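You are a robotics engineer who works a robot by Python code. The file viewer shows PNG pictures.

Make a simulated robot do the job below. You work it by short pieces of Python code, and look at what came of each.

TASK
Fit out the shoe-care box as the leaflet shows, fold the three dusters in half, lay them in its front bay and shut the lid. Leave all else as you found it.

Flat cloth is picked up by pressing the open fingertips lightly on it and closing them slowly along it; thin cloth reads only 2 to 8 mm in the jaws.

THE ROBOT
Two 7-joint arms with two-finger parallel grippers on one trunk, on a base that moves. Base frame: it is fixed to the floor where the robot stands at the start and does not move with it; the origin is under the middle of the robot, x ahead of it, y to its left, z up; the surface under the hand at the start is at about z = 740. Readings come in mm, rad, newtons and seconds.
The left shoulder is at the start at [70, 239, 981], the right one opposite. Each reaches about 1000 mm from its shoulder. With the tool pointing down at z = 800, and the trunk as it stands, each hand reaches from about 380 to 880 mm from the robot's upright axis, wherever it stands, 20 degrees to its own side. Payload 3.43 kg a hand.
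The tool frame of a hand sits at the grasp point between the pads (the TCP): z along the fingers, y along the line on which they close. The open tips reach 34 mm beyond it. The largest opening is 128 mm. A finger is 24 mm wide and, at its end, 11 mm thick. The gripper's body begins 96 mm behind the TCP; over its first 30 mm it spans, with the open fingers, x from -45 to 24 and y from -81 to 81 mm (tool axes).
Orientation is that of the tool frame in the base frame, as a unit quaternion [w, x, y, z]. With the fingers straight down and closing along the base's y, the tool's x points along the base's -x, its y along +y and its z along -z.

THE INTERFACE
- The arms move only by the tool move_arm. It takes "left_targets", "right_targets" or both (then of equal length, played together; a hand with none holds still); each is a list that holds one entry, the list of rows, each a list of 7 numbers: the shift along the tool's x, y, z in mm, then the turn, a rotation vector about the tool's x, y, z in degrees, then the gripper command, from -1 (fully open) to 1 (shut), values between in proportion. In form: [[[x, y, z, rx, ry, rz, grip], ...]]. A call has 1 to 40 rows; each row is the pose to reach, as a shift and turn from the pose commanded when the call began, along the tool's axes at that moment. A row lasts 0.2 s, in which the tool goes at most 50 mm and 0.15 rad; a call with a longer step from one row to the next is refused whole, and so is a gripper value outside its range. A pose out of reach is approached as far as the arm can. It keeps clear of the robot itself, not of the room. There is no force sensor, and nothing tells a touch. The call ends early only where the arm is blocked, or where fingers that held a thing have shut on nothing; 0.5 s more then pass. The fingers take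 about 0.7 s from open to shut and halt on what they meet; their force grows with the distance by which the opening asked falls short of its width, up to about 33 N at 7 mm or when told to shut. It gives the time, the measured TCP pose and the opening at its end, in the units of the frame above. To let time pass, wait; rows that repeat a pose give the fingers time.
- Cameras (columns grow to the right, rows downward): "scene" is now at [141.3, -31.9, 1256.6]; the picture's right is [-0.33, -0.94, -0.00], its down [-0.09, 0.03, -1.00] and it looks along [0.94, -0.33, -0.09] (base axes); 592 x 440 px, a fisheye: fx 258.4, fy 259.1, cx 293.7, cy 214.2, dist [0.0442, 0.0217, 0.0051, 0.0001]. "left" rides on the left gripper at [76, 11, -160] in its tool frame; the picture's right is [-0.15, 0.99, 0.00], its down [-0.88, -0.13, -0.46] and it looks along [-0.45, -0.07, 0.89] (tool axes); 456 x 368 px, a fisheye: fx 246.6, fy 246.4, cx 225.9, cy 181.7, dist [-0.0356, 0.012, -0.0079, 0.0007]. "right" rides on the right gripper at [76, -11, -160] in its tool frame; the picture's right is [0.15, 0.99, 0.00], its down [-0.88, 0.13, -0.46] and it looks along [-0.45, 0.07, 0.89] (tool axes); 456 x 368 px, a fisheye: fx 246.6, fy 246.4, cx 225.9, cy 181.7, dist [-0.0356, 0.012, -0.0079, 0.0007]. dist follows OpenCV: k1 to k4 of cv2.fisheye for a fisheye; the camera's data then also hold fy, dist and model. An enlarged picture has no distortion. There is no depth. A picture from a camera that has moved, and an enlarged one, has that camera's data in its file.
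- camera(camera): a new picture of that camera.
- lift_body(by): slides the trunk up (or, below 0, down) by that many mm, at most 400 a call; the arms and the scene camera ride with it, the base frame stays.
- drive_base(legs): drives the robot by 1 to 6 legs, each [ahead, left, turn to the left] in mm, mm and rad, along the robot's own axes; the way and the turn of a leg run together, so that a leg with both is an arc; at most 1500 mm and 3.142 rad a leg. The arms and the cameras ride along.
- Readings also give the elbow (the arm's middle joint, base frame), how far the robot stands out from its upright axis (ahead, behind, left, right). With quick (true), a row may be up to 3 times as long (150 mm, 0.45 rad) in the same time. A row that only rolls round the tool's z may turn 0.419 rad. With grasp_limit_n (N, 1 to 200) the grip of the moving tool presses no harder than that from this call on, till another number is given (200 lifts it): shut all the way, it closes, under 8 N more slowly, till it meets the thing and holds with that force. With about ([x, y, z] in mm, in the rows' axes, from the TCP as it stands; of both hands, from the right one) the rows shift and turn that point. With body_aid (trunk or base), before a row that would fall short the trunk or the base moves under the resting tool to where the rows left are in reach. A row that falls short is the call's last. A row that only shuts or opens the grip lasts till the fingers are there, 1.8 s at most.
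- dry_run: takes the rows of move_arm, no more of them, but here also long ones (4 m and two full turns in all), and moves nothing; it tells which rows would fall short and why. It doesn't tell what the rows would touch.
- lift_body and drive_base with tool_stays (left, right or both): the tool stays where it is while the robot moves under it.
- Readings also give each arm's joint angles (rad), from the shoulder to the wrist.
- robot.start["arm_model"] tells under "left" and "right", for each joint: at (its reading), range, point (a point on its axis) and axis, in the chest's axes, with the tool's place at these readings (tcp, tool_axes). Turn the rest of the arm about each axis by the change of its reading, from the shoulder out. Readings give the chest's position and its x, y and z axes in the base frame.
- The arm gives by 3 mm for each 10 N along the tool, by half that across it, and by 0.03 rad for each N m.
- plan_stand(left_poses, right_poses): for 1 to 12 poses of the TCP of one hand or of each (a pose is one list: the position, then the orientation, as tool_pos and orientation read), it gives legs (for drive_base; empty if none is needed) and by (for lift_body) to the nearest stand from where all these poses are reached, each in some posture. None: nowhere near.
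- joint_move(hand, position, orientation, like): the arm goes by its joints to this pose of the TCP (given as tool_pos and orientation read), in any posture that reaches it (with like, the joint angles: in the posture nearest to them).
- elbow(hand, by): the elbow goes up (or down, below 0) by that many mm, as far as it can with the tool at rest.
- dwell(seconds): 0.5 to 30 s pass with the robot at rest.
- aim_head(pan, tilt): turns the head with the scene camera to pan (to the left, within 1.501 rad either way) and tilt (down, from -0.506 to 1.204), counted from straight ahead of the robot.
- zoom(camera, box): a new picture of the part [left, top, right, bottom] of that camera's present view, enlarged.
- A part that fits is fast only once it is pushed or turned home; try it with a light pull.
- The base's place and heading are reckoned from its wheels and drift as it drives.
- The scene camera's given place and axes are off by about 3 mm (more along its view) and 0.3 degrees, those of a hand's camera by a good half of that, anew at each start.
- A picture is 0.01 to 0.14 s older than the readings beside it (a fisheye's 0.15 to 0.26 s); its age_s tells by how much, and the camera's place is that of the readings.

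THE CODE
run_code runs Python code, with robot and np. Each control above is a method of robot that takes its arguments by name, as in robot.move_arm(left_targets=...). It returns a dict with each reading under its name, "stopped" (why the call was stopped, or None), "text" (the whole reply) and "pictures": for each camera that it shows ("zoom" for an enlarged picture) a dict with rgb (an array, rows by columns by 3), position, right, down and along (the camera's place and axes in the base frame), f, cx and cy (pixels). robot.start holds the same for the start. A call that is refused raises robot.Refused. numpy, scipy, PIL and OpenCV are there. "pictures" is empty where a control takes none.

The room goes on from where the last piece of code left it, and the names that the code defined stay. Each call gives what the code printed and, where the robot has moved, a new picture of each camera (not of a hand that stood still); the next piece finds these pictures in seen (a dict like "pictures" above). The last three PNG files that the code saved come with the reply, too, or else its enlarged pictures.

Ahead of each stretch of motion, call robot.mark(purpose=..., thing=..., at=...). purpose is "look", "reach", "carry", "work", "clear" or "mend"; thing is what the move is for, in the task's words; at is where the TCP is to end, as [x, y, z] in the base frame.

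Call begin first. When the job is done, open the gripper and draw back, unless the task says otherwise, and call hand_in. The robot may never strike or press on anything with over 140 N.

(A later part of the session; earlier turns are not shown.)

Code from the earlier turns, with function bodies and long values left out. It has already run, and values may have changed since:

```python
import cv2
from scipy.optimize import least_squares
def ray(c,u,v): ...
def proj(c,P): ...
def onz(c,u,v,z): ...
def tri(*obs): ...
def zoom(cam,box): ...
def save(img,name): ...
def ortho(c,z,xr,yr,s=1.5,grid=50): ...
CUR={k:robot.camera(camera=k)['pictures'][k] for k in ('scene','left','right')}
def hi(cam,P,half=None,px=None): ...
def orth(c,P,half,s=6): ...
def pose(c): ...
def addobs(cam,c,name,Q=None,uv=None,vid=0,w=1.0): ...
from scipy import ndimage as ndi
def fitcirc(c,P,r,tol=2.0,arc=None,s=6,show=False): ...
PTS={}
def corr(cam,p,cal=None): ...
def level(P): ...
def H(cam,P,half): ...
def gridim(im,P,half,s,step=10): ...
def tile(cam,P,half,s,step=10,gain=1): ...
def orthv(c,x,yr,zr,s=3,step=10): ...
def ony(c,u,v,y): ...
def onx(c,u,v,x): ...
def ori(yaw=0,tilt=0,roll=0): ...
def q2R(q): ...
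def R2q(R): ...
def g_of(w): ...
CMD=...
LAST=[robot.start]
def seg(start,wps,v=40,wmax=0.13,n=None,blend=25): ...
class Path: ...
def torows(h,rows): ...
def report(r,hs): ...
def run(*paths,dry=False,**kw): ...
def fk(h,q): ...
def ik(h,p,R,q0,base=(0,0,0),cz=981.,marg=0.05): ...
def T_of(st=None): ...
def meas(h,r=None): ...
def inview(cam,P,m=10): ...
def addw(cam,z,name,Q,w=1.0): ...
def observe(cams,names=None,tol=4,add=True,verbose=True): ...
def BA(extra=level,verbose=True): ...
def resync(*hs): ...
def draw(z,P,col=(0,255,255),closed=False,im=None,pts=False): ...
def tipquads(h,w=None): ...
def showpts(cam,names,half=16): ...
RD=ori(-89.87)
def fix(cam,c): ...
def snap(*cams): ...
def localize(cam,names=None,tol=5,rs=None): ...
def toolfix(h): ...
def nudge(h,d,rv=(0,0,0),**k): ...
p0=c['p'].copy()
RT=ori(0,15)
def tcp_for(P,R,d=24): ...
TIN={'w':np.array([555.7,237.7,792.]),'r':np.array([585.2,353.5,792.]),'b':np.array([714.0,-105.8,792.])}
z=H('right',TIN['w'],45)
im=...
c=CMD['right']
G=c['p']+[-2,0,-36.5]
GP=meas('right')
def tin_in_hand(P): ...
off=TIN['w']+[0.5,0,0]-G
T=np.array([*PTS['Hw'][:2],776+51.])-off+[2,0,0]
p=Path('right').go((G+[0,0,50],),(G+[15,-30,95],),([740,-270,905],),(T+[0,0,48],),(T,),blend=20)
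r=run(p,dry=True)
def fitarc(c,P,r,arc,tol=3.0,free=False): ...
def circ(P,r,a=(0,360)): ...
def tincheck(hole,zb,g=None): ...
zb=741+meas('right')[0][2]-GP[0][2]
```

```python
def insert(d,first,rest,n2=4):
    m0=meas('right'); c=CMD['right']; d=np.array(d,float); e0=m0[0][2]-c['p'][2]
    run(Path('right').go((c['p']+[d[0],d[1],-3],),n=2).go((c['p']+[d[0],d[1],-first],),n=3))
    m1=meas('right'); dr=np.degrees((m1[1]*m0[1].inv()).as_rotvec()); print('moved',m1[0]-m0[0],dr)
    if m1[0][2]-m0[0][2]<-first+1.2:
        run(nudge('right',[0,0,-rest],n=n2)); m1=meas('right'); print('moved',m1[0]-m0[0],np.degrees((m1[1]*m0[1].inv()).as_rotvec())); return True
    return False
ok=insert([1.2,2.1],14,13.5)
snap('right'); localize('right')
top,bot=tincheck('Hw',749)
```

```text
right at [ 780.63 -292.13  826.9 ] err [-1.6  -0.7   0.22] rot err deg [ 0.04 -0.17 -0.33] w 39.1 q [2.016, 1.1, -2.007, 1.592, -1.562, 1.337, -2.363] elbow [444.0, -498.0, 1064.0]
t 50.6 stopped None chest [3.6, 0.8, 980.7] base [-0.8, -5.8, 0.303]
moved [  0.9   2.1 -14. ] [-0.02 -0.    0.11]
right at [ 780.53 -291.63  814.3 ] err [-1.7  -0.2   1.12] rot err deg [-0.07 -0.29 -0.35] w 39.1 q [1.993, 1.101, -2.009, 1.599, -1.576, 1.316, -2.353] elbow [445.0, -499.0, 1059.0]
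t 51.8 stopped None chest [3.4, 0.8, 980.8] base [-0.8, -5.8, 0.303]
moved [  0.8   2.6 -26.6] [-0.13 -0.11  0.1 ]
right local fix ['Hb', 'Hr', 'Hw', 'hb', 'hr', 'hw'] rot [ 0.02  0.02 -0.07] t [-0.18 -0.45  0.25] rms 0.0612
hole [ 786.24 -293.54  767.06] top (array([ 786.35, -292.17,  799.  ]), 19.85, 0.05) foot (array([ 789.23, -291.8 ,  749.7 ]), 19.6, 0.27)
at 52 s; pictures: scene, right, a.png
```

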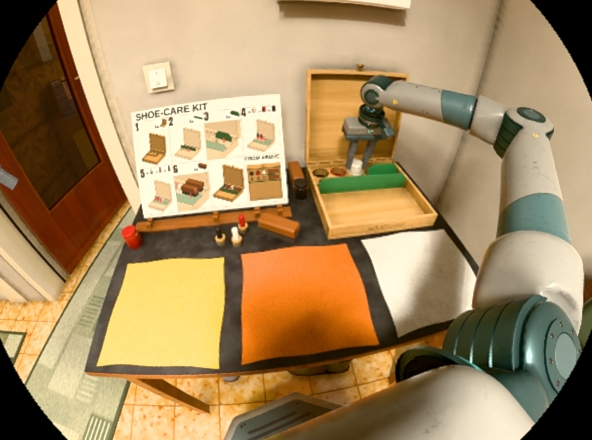

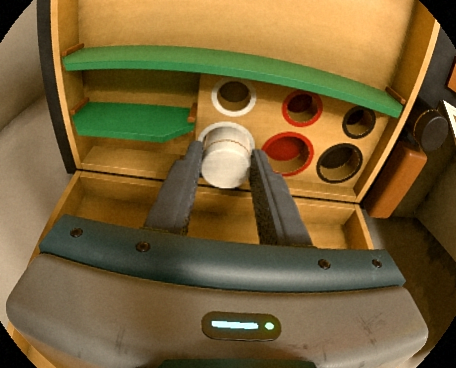

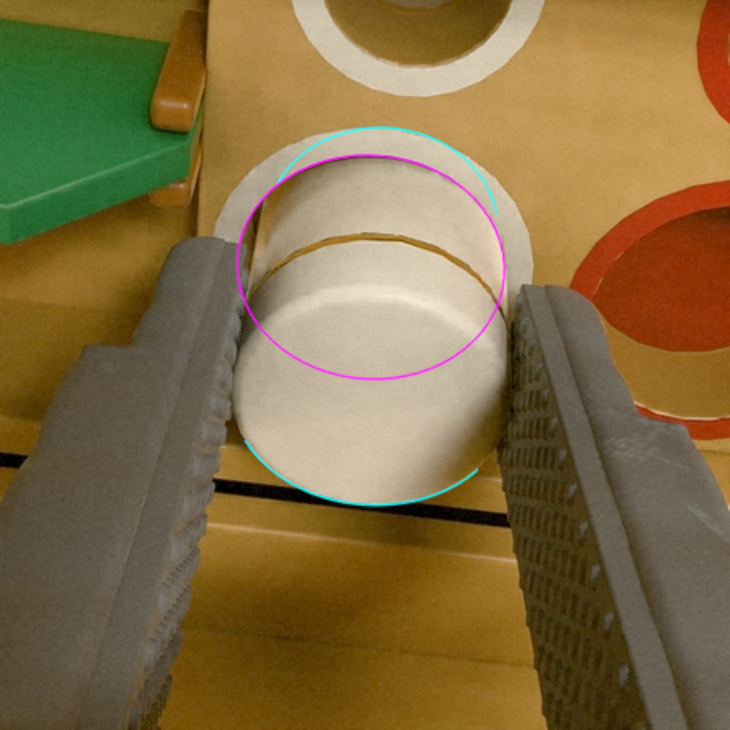

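```python
robot.mark(purpose='clear',thing='white tin',at=[775,-292,860])
p0=CMD['right']['p'].copy()
run(Path('right').go((p0+[0,0,1],),n=1).grip(48).go((p0+[-3,0,40],),n=3))
G=tcp_for(TIN['r']+[-1,0,-9.5],RT)
robot.mark(purpose='reach',thing='red tin',at=G.tolist())
p=Path('right').go(([735,-250,885],RT,56),([600,280,890],),(G+[0,0,60],),(G+[0,0,25],)).go((G,),n=3).grip(25)
r=run(p,dry=True)
if 'every row' in r['text']: run(p)
snap('right'); GP=meas('right')
z=H('right',TIN['r'],45); print(fitarc(z,TIN['r']-[0,0,1],19.85,(-55,55)),GP[0]+GP[1].apply([0,0,24]))
```

```text
right at [ 777.13 -292.03  853.3 ] err [-2.1  -0.6   0.12] rot err deg [-0.07 -0.29 -0.35] w 48.3 q [2.066, 1.094, -2.011, 1.59, -1.538, 1.379, -2.368] elbow [440.0, -498.0, 1075.0]
t 53.5 stopped None chest [3.5, 0.8, 981.2] base [-0.9, -5.8, 0.303]
24 rows: every row is in reach
right at [578.33 354.03 805.9 ] err [0.35 0.53 0.22] rot err deg [-0.17 -0.06 -0.48] w 39.1 q [1.869, -0.195, -1.876, 1.176, -1.424, 1.377, -1.496] elbow [485.0, 19.0, 1093.0]
t 59.7 stopped None chest [3.4, 3.5, 980.6] base [-0.8, -5.8, 0.303]
(array([584.03, 354.05, 791.  ]), 19.85, 0.05) [584.57 353.92 782.72]
at 60 s; pictures: scene, right, 619_zoom.png
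```

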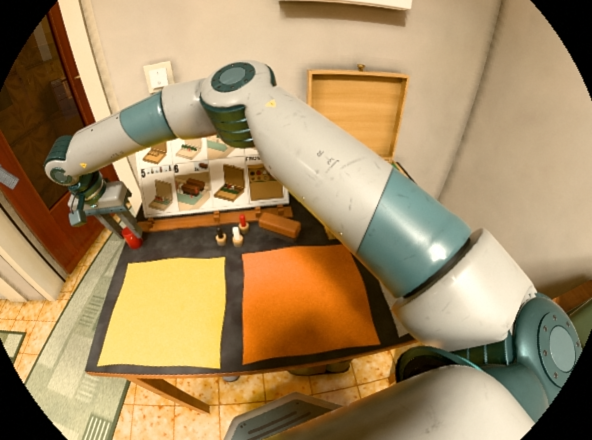

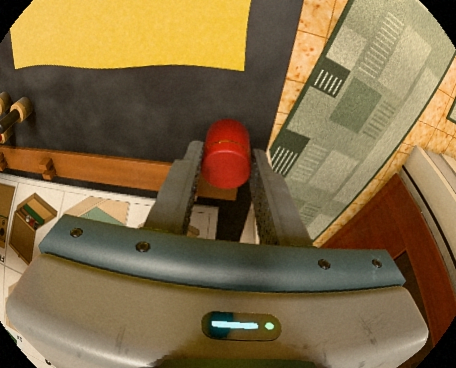

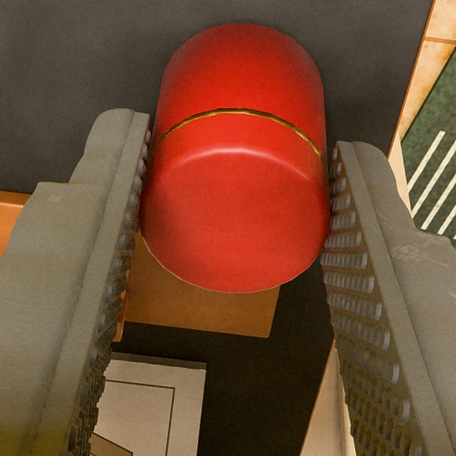

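```python
T=np.array([781.6,PTS['Hr'][1]+1.6,840.5])
robot.mark(purpose='carry',thing='red tin',at=(T-[0,0,27]).tolist())
p=Path('right').go((G+[0,0,50],),(G+[10,-30,95],),([735,-205,905],),(T+[0,0,48],),(T,),blend=20)
run(p)
snap('right','scene'); localize('right',['Hb','Hr','hb','hr','hw']); print(toolfix('right')[0])
top,bot=tincheck('Hr',741+meas('right')[0][2]-GP[0][2]-1)
```

```text
right at [ 780.12 -235.63  840.4 ] err [-1.48 -0.69 -0.1 ] rot err deg [ 0.04 -0.17 -0.33] w 39.1 q [2.004, 1.011, -1.976, 1.609, -1.552, 1.354, -2.258] elbow [466.0, -469.0, 1077.0]
t 65.0 stopped None chest [3.7, 1.0, 982.0] base [-0.9, -5.8, 0.303]
right local fix ['Hb', 'Hr', 'hb', 'hr', 'hw'] rot [-0.01 -0.01 -0.04] t [-0.22 -1.63  0.43] rms 0.0372
[ 779.93 -237.37  840.84]
hole [ 786.09 -236.54  766.97] top (array([ 787.  , -237.02,  824.5 ]), 19.85, 0.05) foot (array([ 786.15, -236.9 ,  775.2 ]), 19.6, 0.05)
at 65 s; pictures: scene, right, a.png
```

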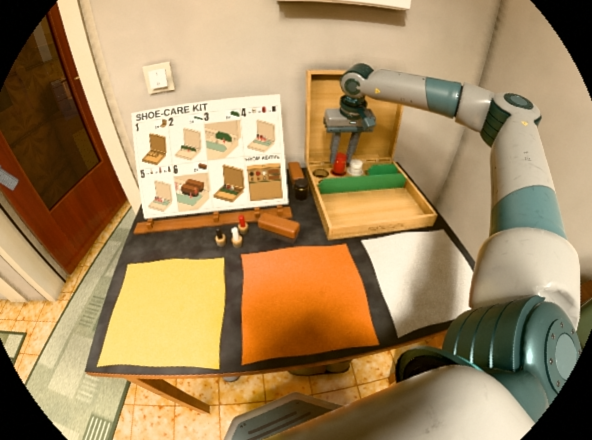

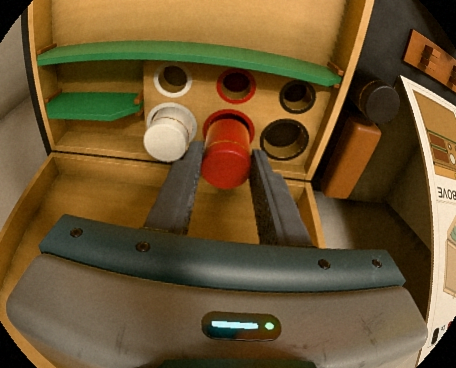

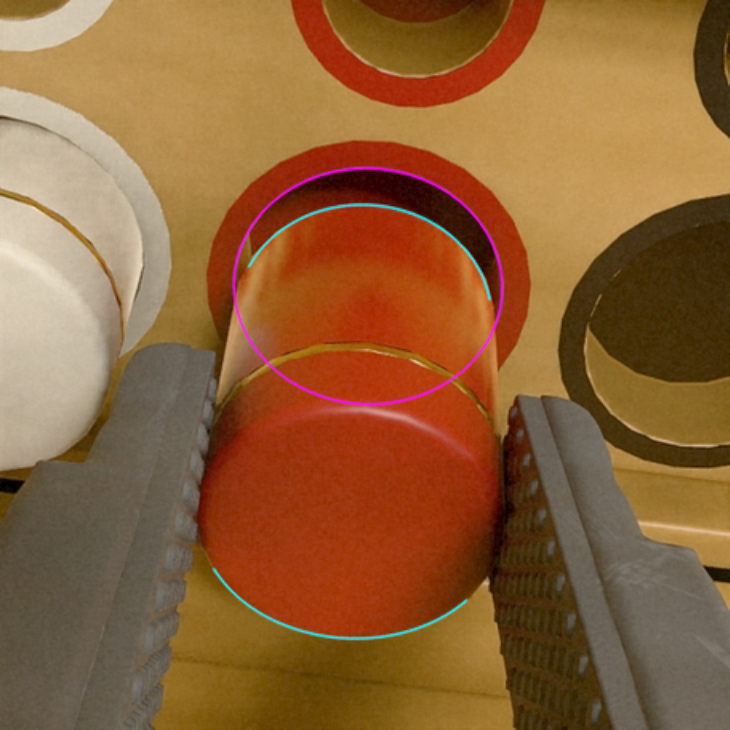

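```python
ok=insert([0,0],14,13.5)
if ok:
    robot.mark(purpose='clear',thing='red tin',at=[775,-236,855])
    p0=CMD['right']['p'].copy()
    run(Path('right').go((p0+[0,0,1],),n=1).grip(44.5).go((p0+[-2,0,38],),n=3))
    G=tcp_for(TIN['b']+[1,0.5,-5],RT)
    robot.mark(purpose='reach',thing='black tin',at=G.tolist())
    run(Path('right').go(([755,-200,866],RT,48),(G+[0,0,55],),(G+[0,0,28],)))
snap('right','scene'); localize('right',['hb','hr','hw','Hb']); p,R=toolfix('right'); print(p,p+R.apply([0,0,24]))
z=H('right',TIN['b'],55); print(fitarc(z,TIN['b']-[0,0,1],19.85,(-80,80)))
im=None
for q in tipquads('right'): im=draw(z,q,closed=True,im=im)
save((255*(cv2.resize(im,None,fx=1.6,fy=1.6)/255.)**0.6),'a.png')
```

```text
right at [ 779.92 -234.93  827.2 ] err [-1.68  0.01  0.7 ] rot err deg [ 0.14 -0.17 -0.2 ] w 39.1 q [1.983, 1.012, -1.977, 1.618, -1.567, 1.335, -2.25] elbow [467.0, -470.0, 1072.0]
t 66.4 stopped None chest [3.7, 1.0, 982.0] base [-0.8, -5.8, 0.303]
moved [ -0.2   0.7 -13.2] [ 0.1  -0.    0.13]
right at [ 780.12 -235.83  813.8 ] err [-1.48 -0.89  0.8 ] rot err deg [ 0.04 -0.17 -0.33] w 39.1 q [1.984, 1.011, -2.014, 1.623, -1.569, 1.3, -2.243] elbow [467.0, -469.0, 1070.0]
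t 67.8 stopped None chest [3.6, 1.0, 980.7] base [-0.8, -5.8, 0.303]
moved [  0.   -0.2 -26.6] [0. 0. 0.]
right at [ 777.72 -235.03  851.4 ] err [-1.88 -0.09  0.4 ] rot err deg [ 0.04 -0.17 -0.33] w 44.2 q [2.032, 1.007, -1.983, 1.611, -1.538, 1.372, -2.26] elbow [464.0, -469.0, 1082.0]
t 69.3 stopped None chest [3.6, 1.1, 980.6] base [-0.9, -5.8, 0.303]
right at [ 707.7  -105.25  838.3 ] err [-1.08  0.05  0.12] rot err deg [ 0.04 -0.06 -0.33] w 48.1 q [2.021, 0.845, -1.976, 1.845, -1.56, 1.353, -1.868] elbow [496.0, -411.0, 1104.0]
t 71.5 stopped None chest [3.6, 1.4, 982.0] base [-0.9, -5.8, 0.303]
right local fix ['hb', 'hr', 'hw', 'Hb'] rot [-0.01 -0.02 -0.05] t [ 0.49 -0.56  0.49] rms 0.0852
[ 708.26 -105.92  838.84] [ 714.5  -105.94  815.66]
(array([ 714.29, -106.15,  791.  ]), 19.85, 0.06)
at 71 s; pictures: scene, right, a.png
```

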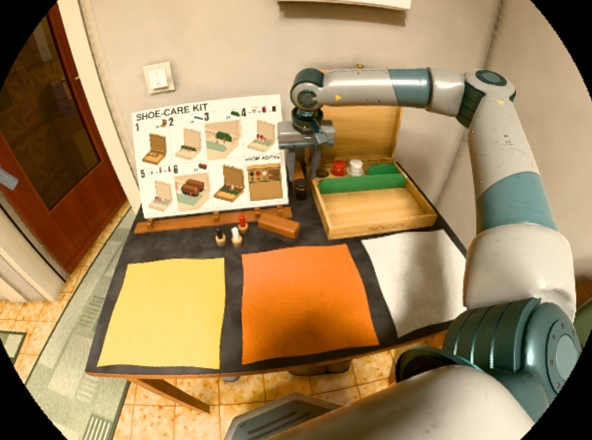

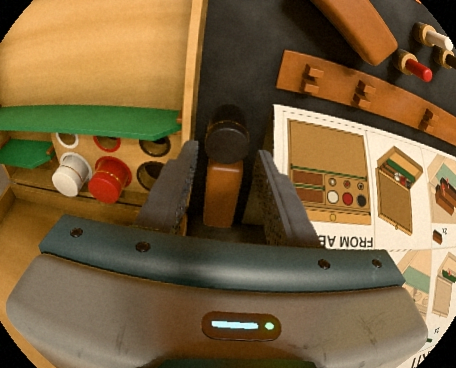

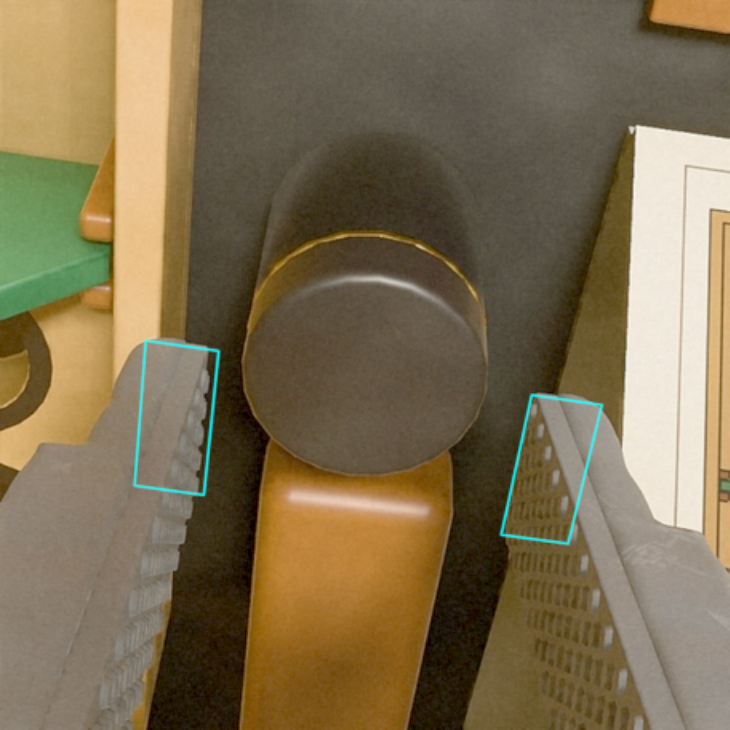

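```python
G=CMD['right']['p']+[0,0.3,-28.5]
run(Path('right').go((G+[0,0,12],None,45),(G,None,45),n=4).grip(25))
snap('right'); GP=meas('right')
z=H('right',TIN['b'],45); a=fitarc(z,TIN['b']-[0,0,1],19.85,(-55,55)); print(a,a[0]-GP[0])
dx=a[0][0]-GP[0][0]
T=np.array([781.3+5.7-dx,PTS['Hb'][1]+1.3,G[2]+34.5])
robot.mark(purpose='carry',thing='black tin',at=(T-[0,0,27]).tolist())
p=Path('right').go((G+[-3,0,45],),(G+[0,-12,74],),([735,-172,G[2]+76],),(T+[0,0,35],),(T,),blend=15,v=30)
if 36<LAST[0]['right_width']<42: run(p)
snap('right','scene'); localize('right',['Hb','hb','hr','hw']); print(toolfix('right')[0])
top,bot=tincheck('Hb',741+meas('right')[0][2]-GP[0][2]-0.3)
```

```text
right at [ 707.6  -104.65  810.3 ] err [-1.18  0.35  0.62] rot err deg [-0.07  0.05 -0.35] w 39.1 q [1.976, 0.846, -1.986, 1.857, -1.604, 1.319, -1.843] elbow [501.0, -410.0, 1091.0]
t 73.1 stopped None chest [3.6, 1.4, 982.0] base [-0.8, -5.8, 0.303]
(array([ 713.63, -104.64,  791.  ]), 19.85, 0.06) [  6.02   0.01 -19.3 ]
right at [ 779.72 -178.53  844.3 ] err [-1.26 -0.25  0.12] rot err deg [-0.07 -0.06 -0.35] w 39.1 q [2.002, 0.904, -1.981, 1.606, -1.532, 1.347, -2.164] elbow [488.0, -433.0, 1090.0]
t 75.5 stopped None chest [3.7, 1.2, 981.2] base [-0.9, -5.8, 0.303]
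right local fix ['hb', 'hr', 'hw'] rot [-0.01 -0.01 -0.03] t [ 0.37 -0.7   1.72] rms 0.049199999999999994
[ 780.12 -179.32  846.05]
hole [ 785.98 -179.58  767.  ] top (array([ 787.79, -179.17,  824.7 ]), 19.85, 0.05) foot (array([ 786.8 , -179.13,  775.4 ]), 19.6, 0.1)
at 75 s; pictures: scene, right, a.png
```

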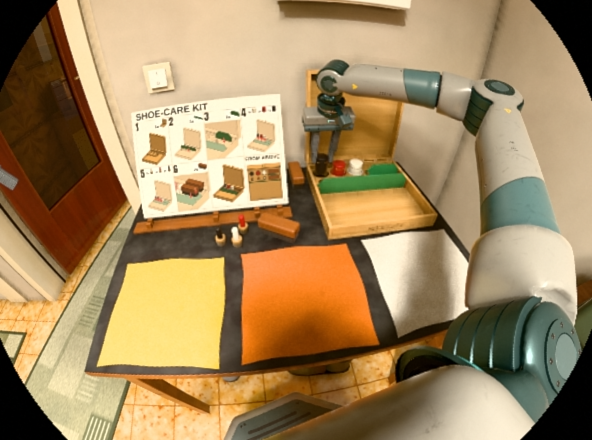

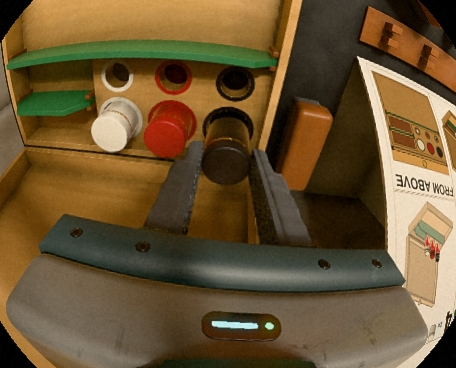

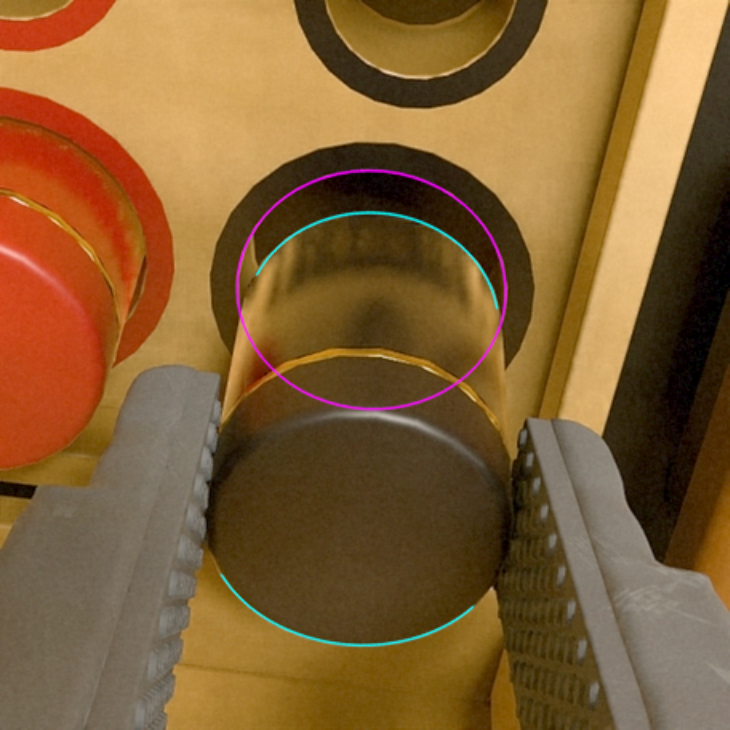

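```python
ok=insert([-0.3,-0.4],14,13.5)
DAU={'w':np.array([553.4,75.9,795.]),'r':np.array([595.5,60.8,795.]),'b':np.array([563.0,115.8,795.])}
RV=ori(0,0)
if ok:
    robot.mark(purpose='clear',thing='black tin',at=[775,-179,855])
    p0=CMD['right']['p'].copy()
    run(Path('right').go((p0+[0,0,1],),n=1).grip(44.5).go((p0+[-3,0,36],),n=3))
    G=DAU['w']*[1,1,0]+[0,0,806]
    robot.mark(purpose='reach',thing='white dauber',at=G.tolist())
    run(Path('right').go(([720,-165,872],RT,40),([575,50,880],RV,28),(G+[0,0,62],),(G+[0,0,36],)))
snap('right','scene'); localize('right',['oFL','yFR','oFR']); p,R=toolfix('right'); print(p)
z=H('right',DAU['w'],45)
for k in 'wb': print(k,fitarc(z,DAU[k]-[0,0,2.5],6.4,(-90,90),tol=2.5,free=True))
im=None
for q in tipquads('right'): im=draw(z,q,closed=True,im=im)
save((255*(cv2.resize(im,None,fx=1.6,fy=1.6)/255.)**0.7),'a.png')
```

```text
right at [ 779.02 -179.23  831.3 ] err [-1.66 -0.55  1.12] rot err deg [-0.08  0.05 -0.23] w 39.1 q [1.983, 0.909, -1.984, 1.616, -1.548, 1.33, -2.155] elbow [489.0, -434.0, 1084.0]
t 76.8 stopped None chest [3.8, 1.1, 981.2] base [-0.8, -5.8, 0.303]
moved [ -0.7  -0.7 -13. ] [-0.01  0.11  0.11]
right at [ 779.32 -178.73  818.3 ] err [-1.36 -0.05  1.62] rot err deg [-0.07 -0.06 -0.35] w 39.1 q [1.962, 0.911, -1.986, 1.623, -1.564, 1.311, -2.145] elbow [490.0, -434.0, 1078.0]
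t 77.8 stopped None chest [3.6, 1.2, 981.2] base [-0.8, -5.8, 0.303]
moved [ -0.4  -0.2 -26. ] [0. 0. 0.]
right at [ 776.22 -178.83  853.1 ] err [-1.46 -0.15  0.42] rot err deg [-0.08 -0.06 -0.23] w 44.2 q [2.005, 0.911, -1.96, 1.614, -1.532, 1.372, -2.162] elbow [486.0, -435.0, 1091.0]
t 79.6 stopped None chest [3.7, 1.2, 981.2] base [-0.8, -5.8, 0.303]
right at [552.88  76.33 842.3 ] err [-0.52  0.43  0.3 ] rot err deg [ 0.   -0.11 -0.22] w 27.1 q [2.004, 0.471, -1.874, 1.892, -1.237, 1.365, -1.51] elbow [535.0, -259.0, 1139.0]
t 83.2 stopped None chest [3.5, 2.2, 981.2] base [-0.9, -5.8, 0.303]
right local fix ['oFL', 'yFR', 'oFR'] rot [-0.01 -0.01 -0.05] t [0.24 0.17 0.48] rms 0.041999999999999996
[553.14  76.42 842.78]
w (array([553.21,  75.55, 792.5 ]), 6.87, 0.04)
b (array([557.56, 114.51, 792.5 ]), 9.74, 0.34)
at 83 s; pictures: scene, right, a.png
```

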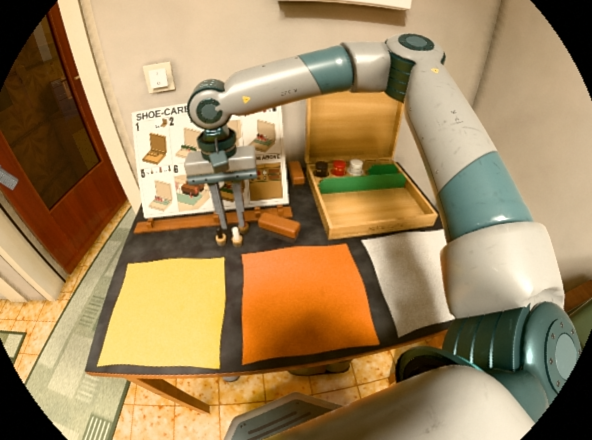

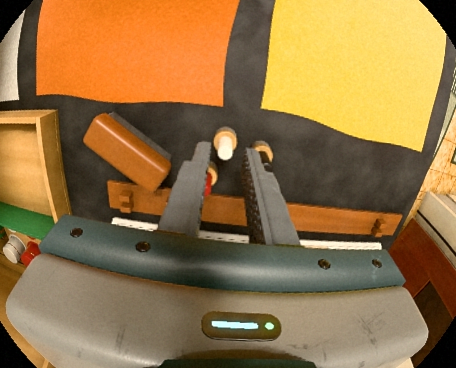

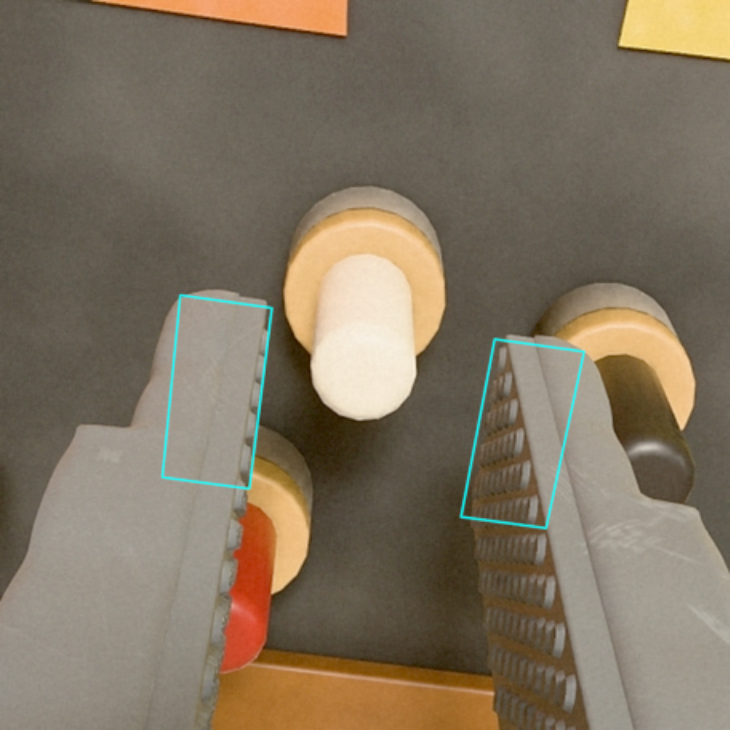

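```python
def daubcheck(hole,zb):
    z=H('right',PTS[hole]+[0,0,22],42); p,R=toolfix('right'); g=p+R.apply([0,0,20])
    col=fitarc(z,[g[0],g[1],zb+21],12,(95,265),tol=1.5,free=False)
    bot=fitarc(z,[g[0],g[1],zb+0.5],11.6,(125,235),tol=1.8)
    print('tcp',p,'hole',PTS[hole],'collar',col,'foot',bot)
    im=draw(z,circ(col[0],12,(100,260))); im=draw(z,circ(bot[0],11.6,(110,250)),im=im); im=draw(z,circ(PTS[hole],13.3),(255,0,255),im=im)
    save((255*(cv2.resize(im,None,fx=1.6,fy=1.6)/255.)**0.7),'a.png'); return col[0],bot[0]
G=CMD['right']['p']+[0,-0.8,-36.5]
run(Path('right').go((G,),v=25).grip(4))
GP=meas('right')
snap('right'); z=H('right',DAU['w']-[0,0,30],40); p,R=meas('right')
print('on table',p,fitarc(z,[p[0],p[1],741.5],11.6,(115,245),tol=2,free=True),fitarc(z,[p[0],p[1],741.5],11.6,(125,235),tol=2))
save(z['rgb'],'b.png')
T=np.array([PTS['hw'][0]+1.5,PTS['hw'][1]+1.6,G[2]+34.5])
robot.mark(purpose='carry',thing='white dauber',at=(T-[0,0,27]).tolist())
p=Path('right').go((G+[0,0,50],),(G+[5,-15,85],),([715,-272,892],),(T+[0,0,42],),(T,),blend=18)
if 9<LAST[0]['right_width']<16: run(p)
snap('right','scene'); localize('right',['hb','hr','hw'])
col,bot=daubcheck('hw',741+meas('right')[0][2]-GP[0][2]-0.3)
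```

```text
right at [553.38  75.63 805.6 ] err [-0.02  0.53  0.1 ] rot err deg [-0.11 -0.   -0.22] w 12.4 q [1.948, 0.469, -1.899, 1.911, -1.302, 1.325, -1.485] elbow [543.0, -256.0, 1118.0]
t 84.8 stopped None chest [3.5, 2.2, 981.2] base [-0.8, -5.8, 0.303]
on table [553.38  75.63 805.6 ] (array([553.58,  75.8 , 741.5 ]), 12.03, 0.05) (array([553.09,  75.8 , 741.5 ]), 11.6, 0.05)
right at [ 737.13 -292.44  839.9 ] err [-1.66 -0.42 -0.1 ] rot err deg [-0.11 -0.11 -0.22] w 12.4 q [2.009, 1.063, -1.965, 1.504, -1.367, 1.574, -2.435] elbow [453.0, -487.0, 1069.0]
t 89.0 stopped None chest [3.6, 0.9, 980.9] base [-0.9, -5.8, 0.303]
right local fix ['hb', 'hr'] rot [-0.01  0.01 -0.01] t [-0.46 -1.18 -0.08] rms 0.049199999999999994
tcp [ 736.65 -293.68  839.81] hole [ 737.29 -293.62  767.1 ] collar (array([ 736.63, -294.53,  796.  ]), 12.0, 0.29) foot (array([ 737.64, -292.67,  775.5 ]), 11.6, 0.21)
at 89 s; pictures: scene, right, b.png, a.png
```

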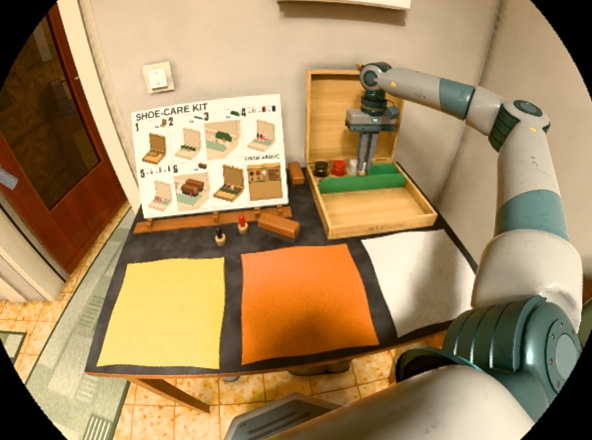

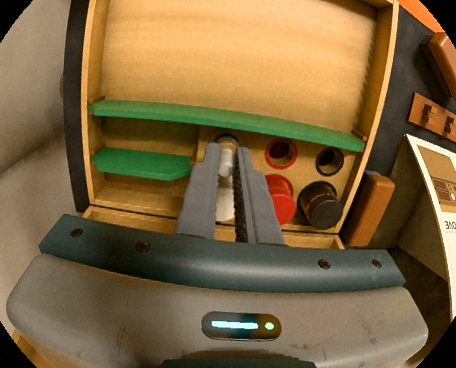

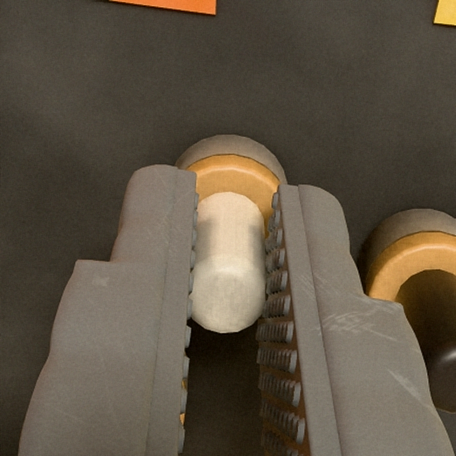

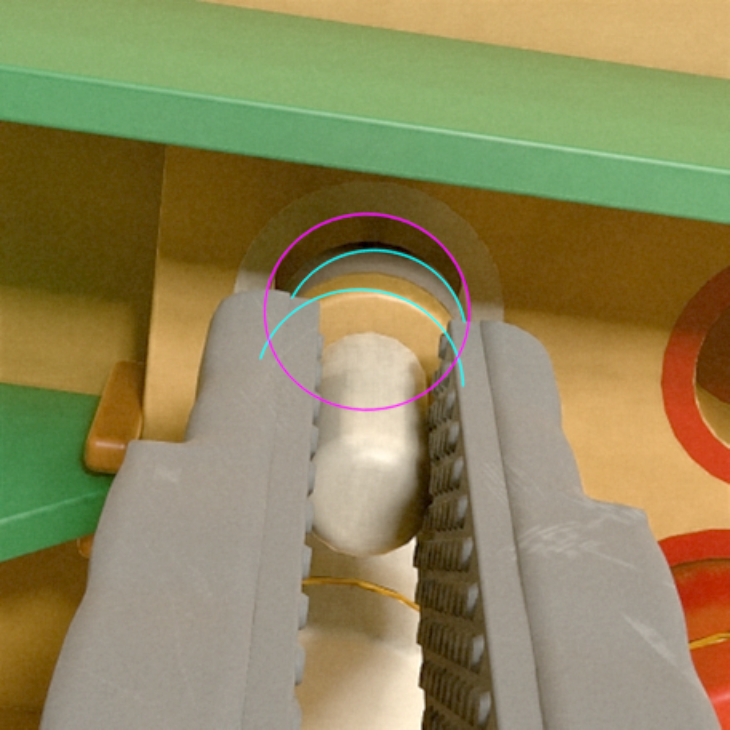

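```python
def next_dauber(k,hole):
    global G,GP
    name={'r':'red dauber','b':'black dauber'}[k]
    p0=CMD['right']['p'].copy()
    robot.mark(purpose='clear',thing='dauber',at=(p0+[0,0,40]).tolist())
    run(Path('right').go((p0+[0,0,1],),n=1).grip(26).go((p0+[0,0,38],),n=3))
    G=DAU[k]*[1,1,0]+[-0.2,-0.8,805.5]
    robot.mark(purpose='reach',thing=name,at=G.tolist())
    run(Path('right').go((p0+[-20,25,66],RV,28),(G+[20,-30,72],),(G+[0,0,55],),(G+[0,0,25],)).go((G,),n=3).grip(4))
    GP=meas('right'); snap('right'); z=H('right',DAU[k]-[0,0,30],40); p,R=GP
    a=fitarc(z,[p[0],p[1],741.5],12.0,(120,240),tol=2.5); off=a[0]-p; print('on table',a,off)
    save(z['rgb'],'b.png')
    T=np.array([PTS[hole][0]+1.7-off[0],PTS[hole][1]+1.3-off[1],G[2]+34.5])
    robot.mark(purpose='carry',thing=name,at=(T-[0,0,27]).tolist())
    p=Path('right').go((G+[0,0,50],),(G+[5,-15,85],),([715,T[1]+20,892],),(T+[0,0,42],),(T,),blend=18)
    if 9<LAST[0]['right_width']<16: run(p)
    snap('right','scene'); localize('right',[n for n in ('hb','hr','hw')])
    daubcheck(hole,741+meas('right')[0][2]-GP[0][2]-0.3); print('foot by offset',toolfix('right')[0][:2]+off[:2])
ok=insert([0.1,-0.3],14,13.3)
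if ok: next_dauber('r','hr')
```

```text
right at [ 736.93 -292.54  826.4 ] err [-1.96 -0.22  0.4 ] rot err deg [-0.11 -0.11 -0.22] w 12.4 q [1.986, 1.068, -1.967, 1.515, -1.379, 1.553, -2.431] elbow [453.0, -488.0, 1064.0]
t 90.4 stopped None chest [3.6, 0.9, 981.0] base [-0.8, -5.8, 0.303]
moved [ -0.2  -0.1 -13.5] [0. 0. 0.]
right at [ 737.13 -292.44  813.4 ] err [-1.76 -0.12  0.7 ] rot err deg [-0.23 -0.11 -0.22] w 12.4 q [1.963, 1.072, -1.967, 1.52, -1.389, 1.531, -2.428] elbow [454.0, -488.0, 1059.0]
t 91.6 stopped None chest [3.4, 0.9, 981.0] base [-0.9, -5.8, 0.303]
moved [  0.    0.  -26.5] [-0.11  0.   -0.  ]
right at [ 737.53 -292.54  850.3 ] err [-1.36 -0.22 -0.4 ] rot err deg [-0.23 -0.   -0.22] w 26.5 q [2.03, 1.056, -1.972, 1.496, -1.356, 1.59, -2.44] elbow [453.0, -485.0, 1075.0]
t 93.3 stopped None chest [3.5, 0.9, 980.9] base [-0.9, -5.8, 0.303]
right at [594.58  60.54 805.9 ] err [-0.72  0.54  0.4 ] rot err deg [-0.11 -0.11 -0.22] w 12.7 q [1.934, 0.504, -1.909, 1.819, -1.3, 1.349, -1.606] elbow [543.0, -270.0, 1110.0]
t 98.1 stopped None chest [3.5, 2.1, 980.8] base [-0.8, -5.8, 0.303]
on table (array([594.93,  60.53, 741.5 ]), 12.0, 0.02) [  0.35  -0.01 -64.4 ]
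right at [ 736.83 -236.44  839.8 ] err [-1.68 -1.12 -0.2 ] rot err deg [-0.11 -0.23 -0.22] w 12.7 q [1.983, 0.981, -1.944, 1.531, -1.349, 1.552, -2.33] elbow [474.0, -459.0, 1076.0]
t 101.8 stopped None chest [3.6, 1.0, 981.0] base [-0.9, -5.8, 0.303]
right local fix ['hb', 'hr', 'hw'] rot [-0.01  0.01 -0.01] t [-0.3  -0.68 -0.25] rms 0.016800000000000002
tcp [ 736.51 -237.16  839.53] hole [ 737.16 -236.63  766.99] collar (array([ 736.57, -237.99,  795.6 ]), 12.0, 0.21) foot (array([ 737.86, -236.05,  775.1 ]), 11.6, 0.19)
foot by offset [ 736.86 -237.17]
at 102 s; pictures: scene, right, b.png, a.png
```

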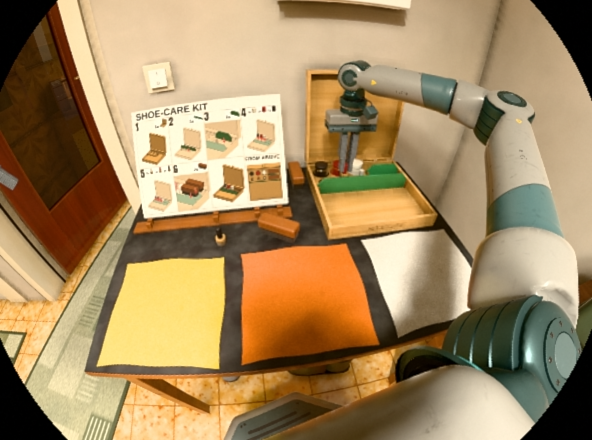

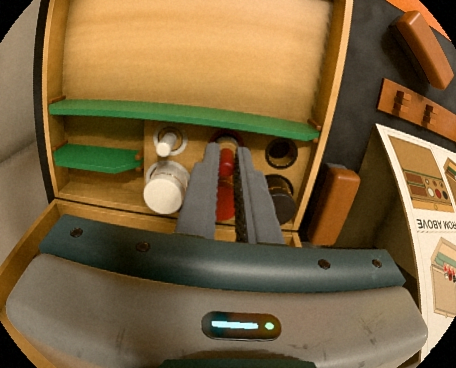

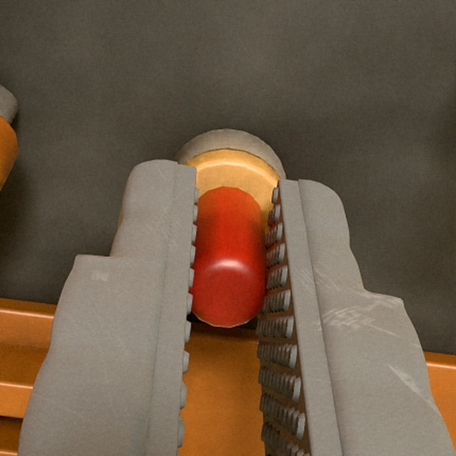

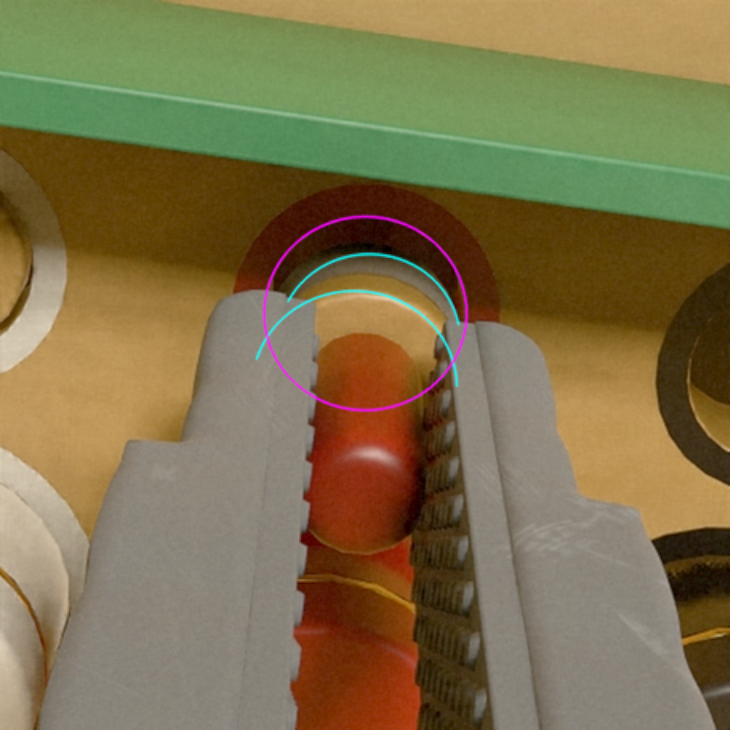

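```python
ok=insert([0.1,0.1],14,13.3)
if ok: next_dauber('b','hb')
```

```text
right at [ 736.92 -235.54  826.4 ] err [-1.68 -0.32  0.4 ] rot err deg [-0.11 -0.11 -0.22] w 12.7 q [1.962, 0.984, -1.946, 1.539, -1.361, 1.531, -2.325] elbow [475.0, -459.0, 1070.0]
t 103.2 stopped None chest [3.6, 1.0, 981.0] base [-0.8, -5.8, 0.303]
moved [  0.1   0.9 -13.4] [ 0.    0.11 -0.  ]
right at [ 737.32 -235.54  813.8 ] err [-1.28 -0.32  1.1 ] rot err deg [-0.11 -0.23 -0.22] w 12.7 q [1.941, 0.986, -1.946, 1.543, -1.374, 1.511, -2.321] elbow [476.0, -459.0, 1065.0]
t 104.3 stopped None chest [3.4, 1.0, 981.1] base [-0.9, -5.8, 0.303]
moved [  0.5   0.9 -26. ] [0. 0. 0.]
right at [ 737.32 -235.04  850.5 ] err [-1.28  0.18 -0.2 ] rot err deg [-0.11 -0.23 -0.22] w 25.5 q [2.007, 0.972, -1.951, 1.522, -1.335, 1.566, -2.334] elbow [474.0, -456.0, 1082.0]
t 106.1 stopped None chest [3.6, 1.0, 980.5] base [-0.9, -5.8, 0.303]
right at [562.57 116.43 805.8 ] err [-0.23  1.43  0.3 ] rot err deg [-0.11 -0.11 -0.33] w 12.4 q [1.927, 0.379, -1.885, 1.801, -1.286, 1.333, -1.499] elbow [546.0, -217.0, 1115.0]
t 110.6 stopped None chest [3.5, 2.4, 980.8] base [-0.8, -5.8, 0.303]
on table (array([562.94, 116.53, 741.5 ]), 12.0, 0.05) [  0.37   0.1  -64.3 ]
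right at [ 736.82 -179.74  839.8 ] err [-1.55 -1.26 -0.2 ] rot err deg [-0.11 -0.23 -0.22] w 12.4 q [1.955, 0.888, -1.916, 1.532, -1.337, 1.536, -2.238] elbow [495.0, -425.0, 1081.0]
t 114.0 stopped None chest [3.7, 1.2, 981.1] base [-0.9, -5.8, 0.303]
right local fix ['hb', 'hr', 'hw'] rot [-0.01  0.   -0.01] t [-0.38 -0.12  1.  ] rms 0.06
tcp [ 736.43 -179.91  840.79] hole [ 737.04 -179.68  767.02] collar (array([ 736.88, -180.96,  795.7 ]), 12.0, 0.24) foot (array([ 737.69, -178.79,  775.2 ]), 11.6, 0.25)
foot by offset [ 736.81 -179.81]
at 114 s; pictures: scene, right, b.png, a.png
```

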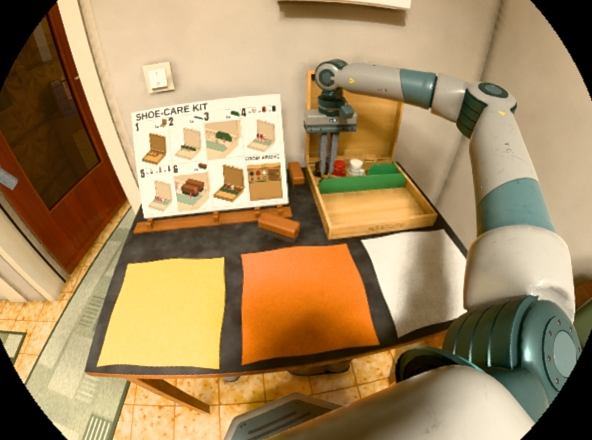

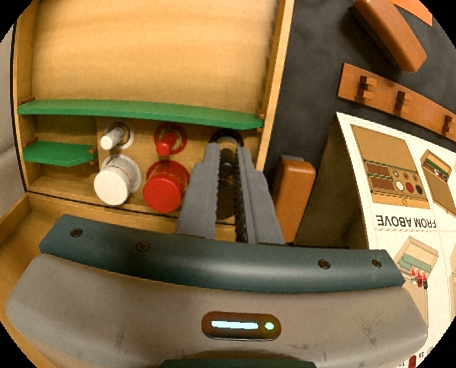

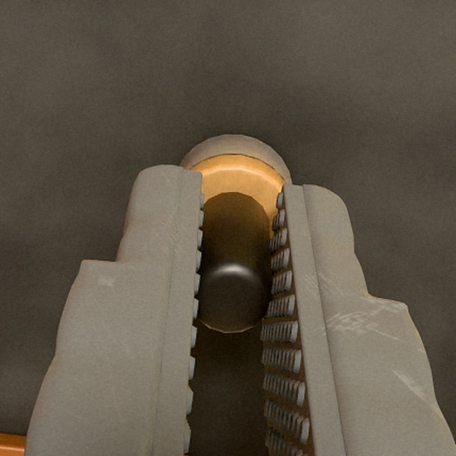

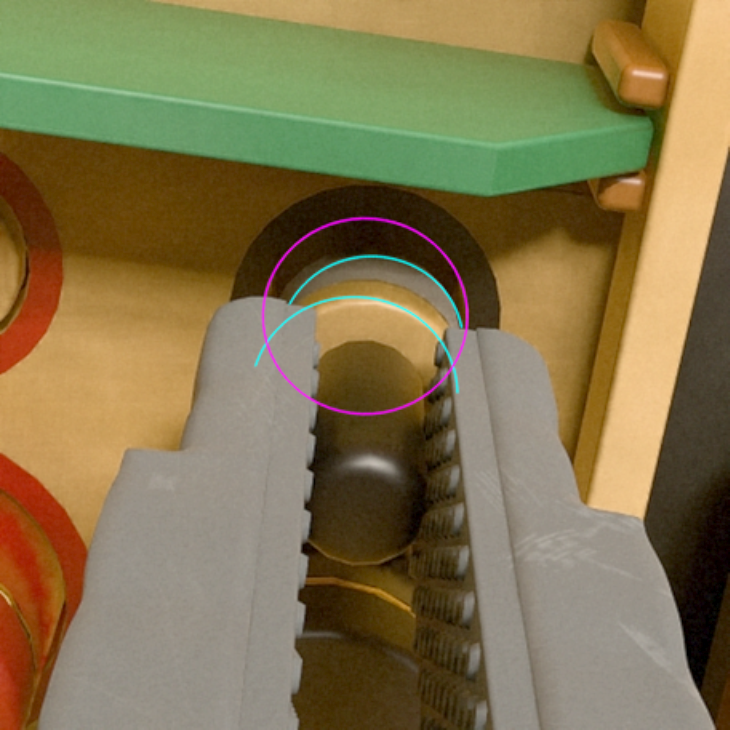

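```python
localize('scene',['yFL','yFR','oFL','oFR','wFL','wFR'])
save(np.vstack([np.hstack([tile(c,[794,-101,778],60,5,gain=1.5) for c in ('right','scene')]),np.hstack([tile(c,[572,-26,778],60,5,gain=1.5) for c in ('right','scene')])]),'b.png')
save((255*(orthv(H('scene',[748,-101,765],50),747,(-140,-60),(730,810),8)/255.)**0.6),'c.png')
ok=insert([0.1,-0.4],14,13.3)
```

```text
scene local fix ['yFL', 'yFR', 'oFL', 'oFR', 'wFL', 'wFR'] rot [ 0.01  0.02 -0.02] t [-0.23 -0.13  0.01] rms 0.0288
right at [ 737.12 -180.34  826.2 ] err [-1.35 -1.46  0.2 ] rot err deg [-0.11 -0.23 -0.33] w 12.4 q [1.95, 0.89, -1.944, 1.539, -1.339, 1.503, -2.238] elbow [496.0, -425.0, 1079.0]
t 115.5 stopped None chest [3.7, 1.3, 981.2] base [-0.8, -5.8, 0.303]
moved [  0.3  -0.6 -13.6] [ 0.   -0.   -0.11]
right at [ 737.62 -180.04  813.5 ] err [-0.85 -1.16  0.8 ] rot err deg [-0.23 -0.23 -0.33] w 12.4 q [1.929, 0.89, -1.946, 1.543, -1.351, 1.485, -2.234] elbow [497.0, -425.0, 1073.0]
t 116.7 stopped None chest [3.5, 1.3, 981.2] base [-0.9, -5.8, 0.303]
moved [  0.8  -0.3 -26.3] [-0.11  0.   -0.11]
at 117 s; pictures: scene, right, b.png, c.png
```

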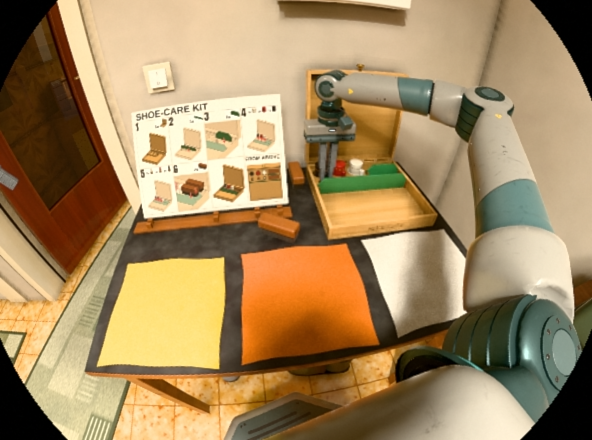

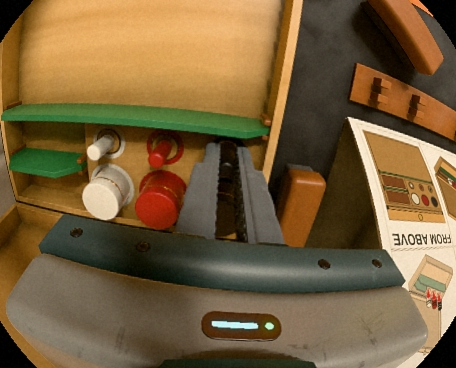

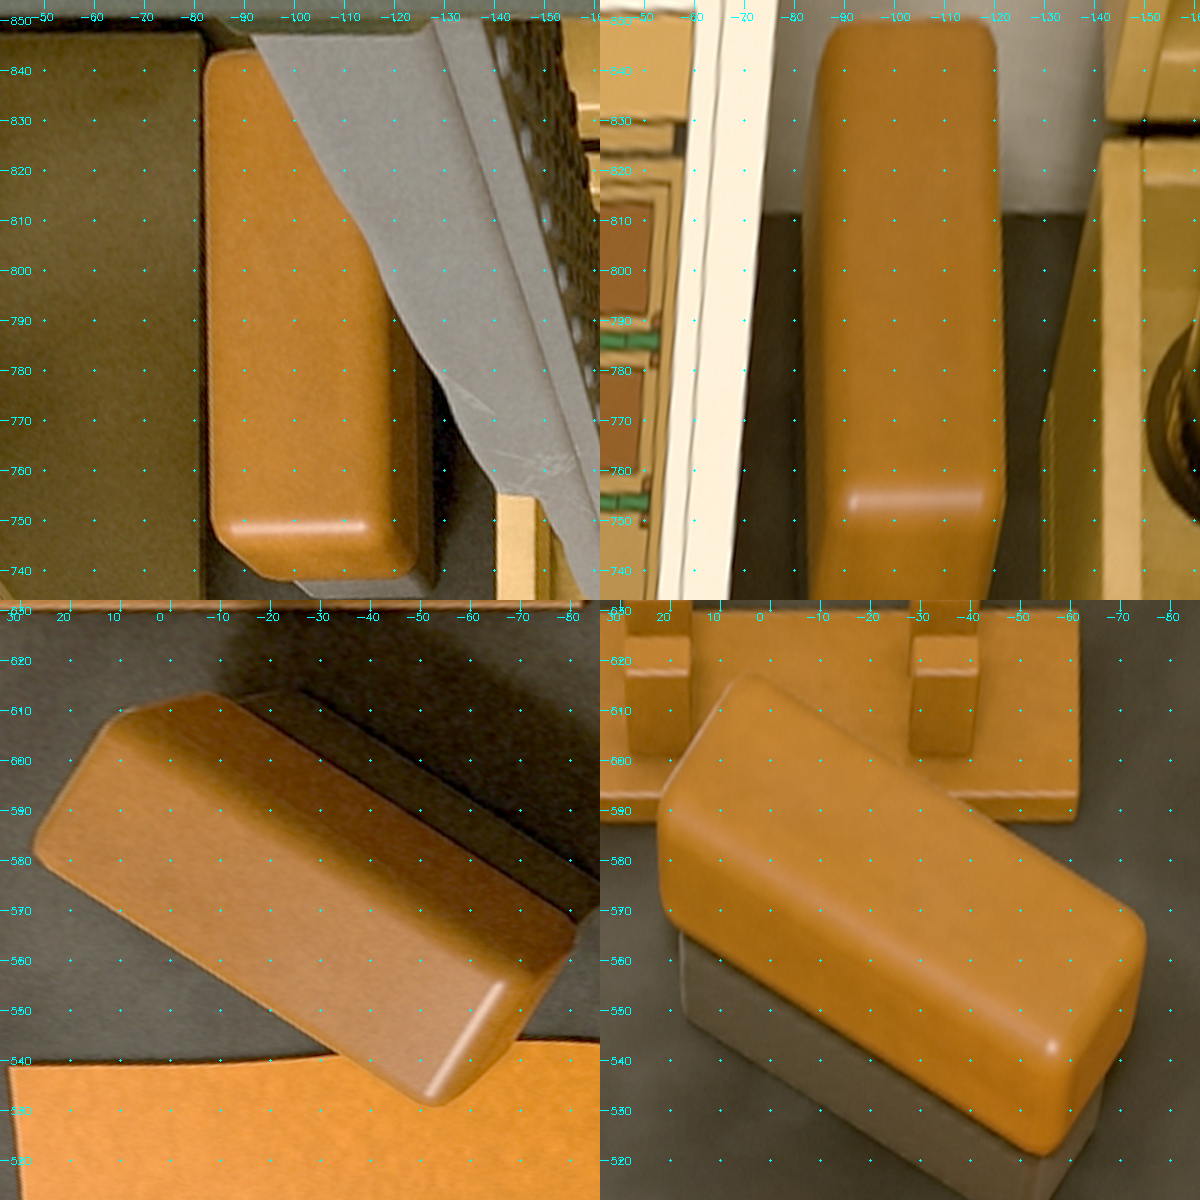

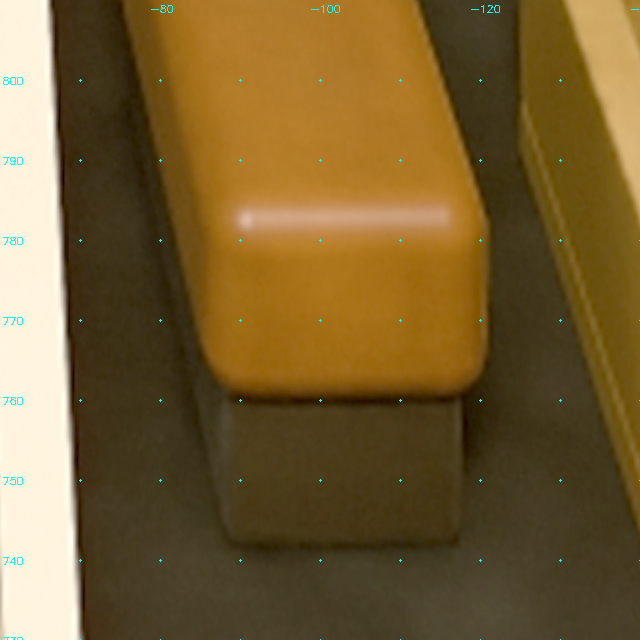

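```python
snap('scene','right'); localize('scene',['yFL','yFR','oFL','oFR','wFL','wFR']); localize('right',['hr','hw'])
p,R=meas('right')
a=orthv(H('scene',[p[0]-12,p[1],880],130),p[0]-12,(-280,-80),(770,1010),4.5)
save(a,'a.png')
save(np.hstack([tile('right',[690,-65,745],25,8,gain=1.5),tile('right',[737,-65,830],25,8,gain=1.5),tile('right',[790,-65,741],25,8,gain=1.8)]),'b.png')
sc=fix('scene',CUR['scene'])
z=H('scene',[760,-65,870],170); im=draw(z,[[685,-64.6,743],[838,-64.6,1006]]); save(im,'c.png')
```

```text
scene local fix ['yFL', 'yFR', 'oFL', 'oFR', 'wFL', 'wFR'] rot [ 0.02  0.03 -0.02] t [-0.13 -0.16 -0.16] rms 0.0276
right local fix ['hr', 'hw'] rot [-0.01  0.01 -0.02] t [-0.53 -0.6   0.26] rms 0.033600000000000005
at 117 s; pictures: a.png, b.png, c.png
```

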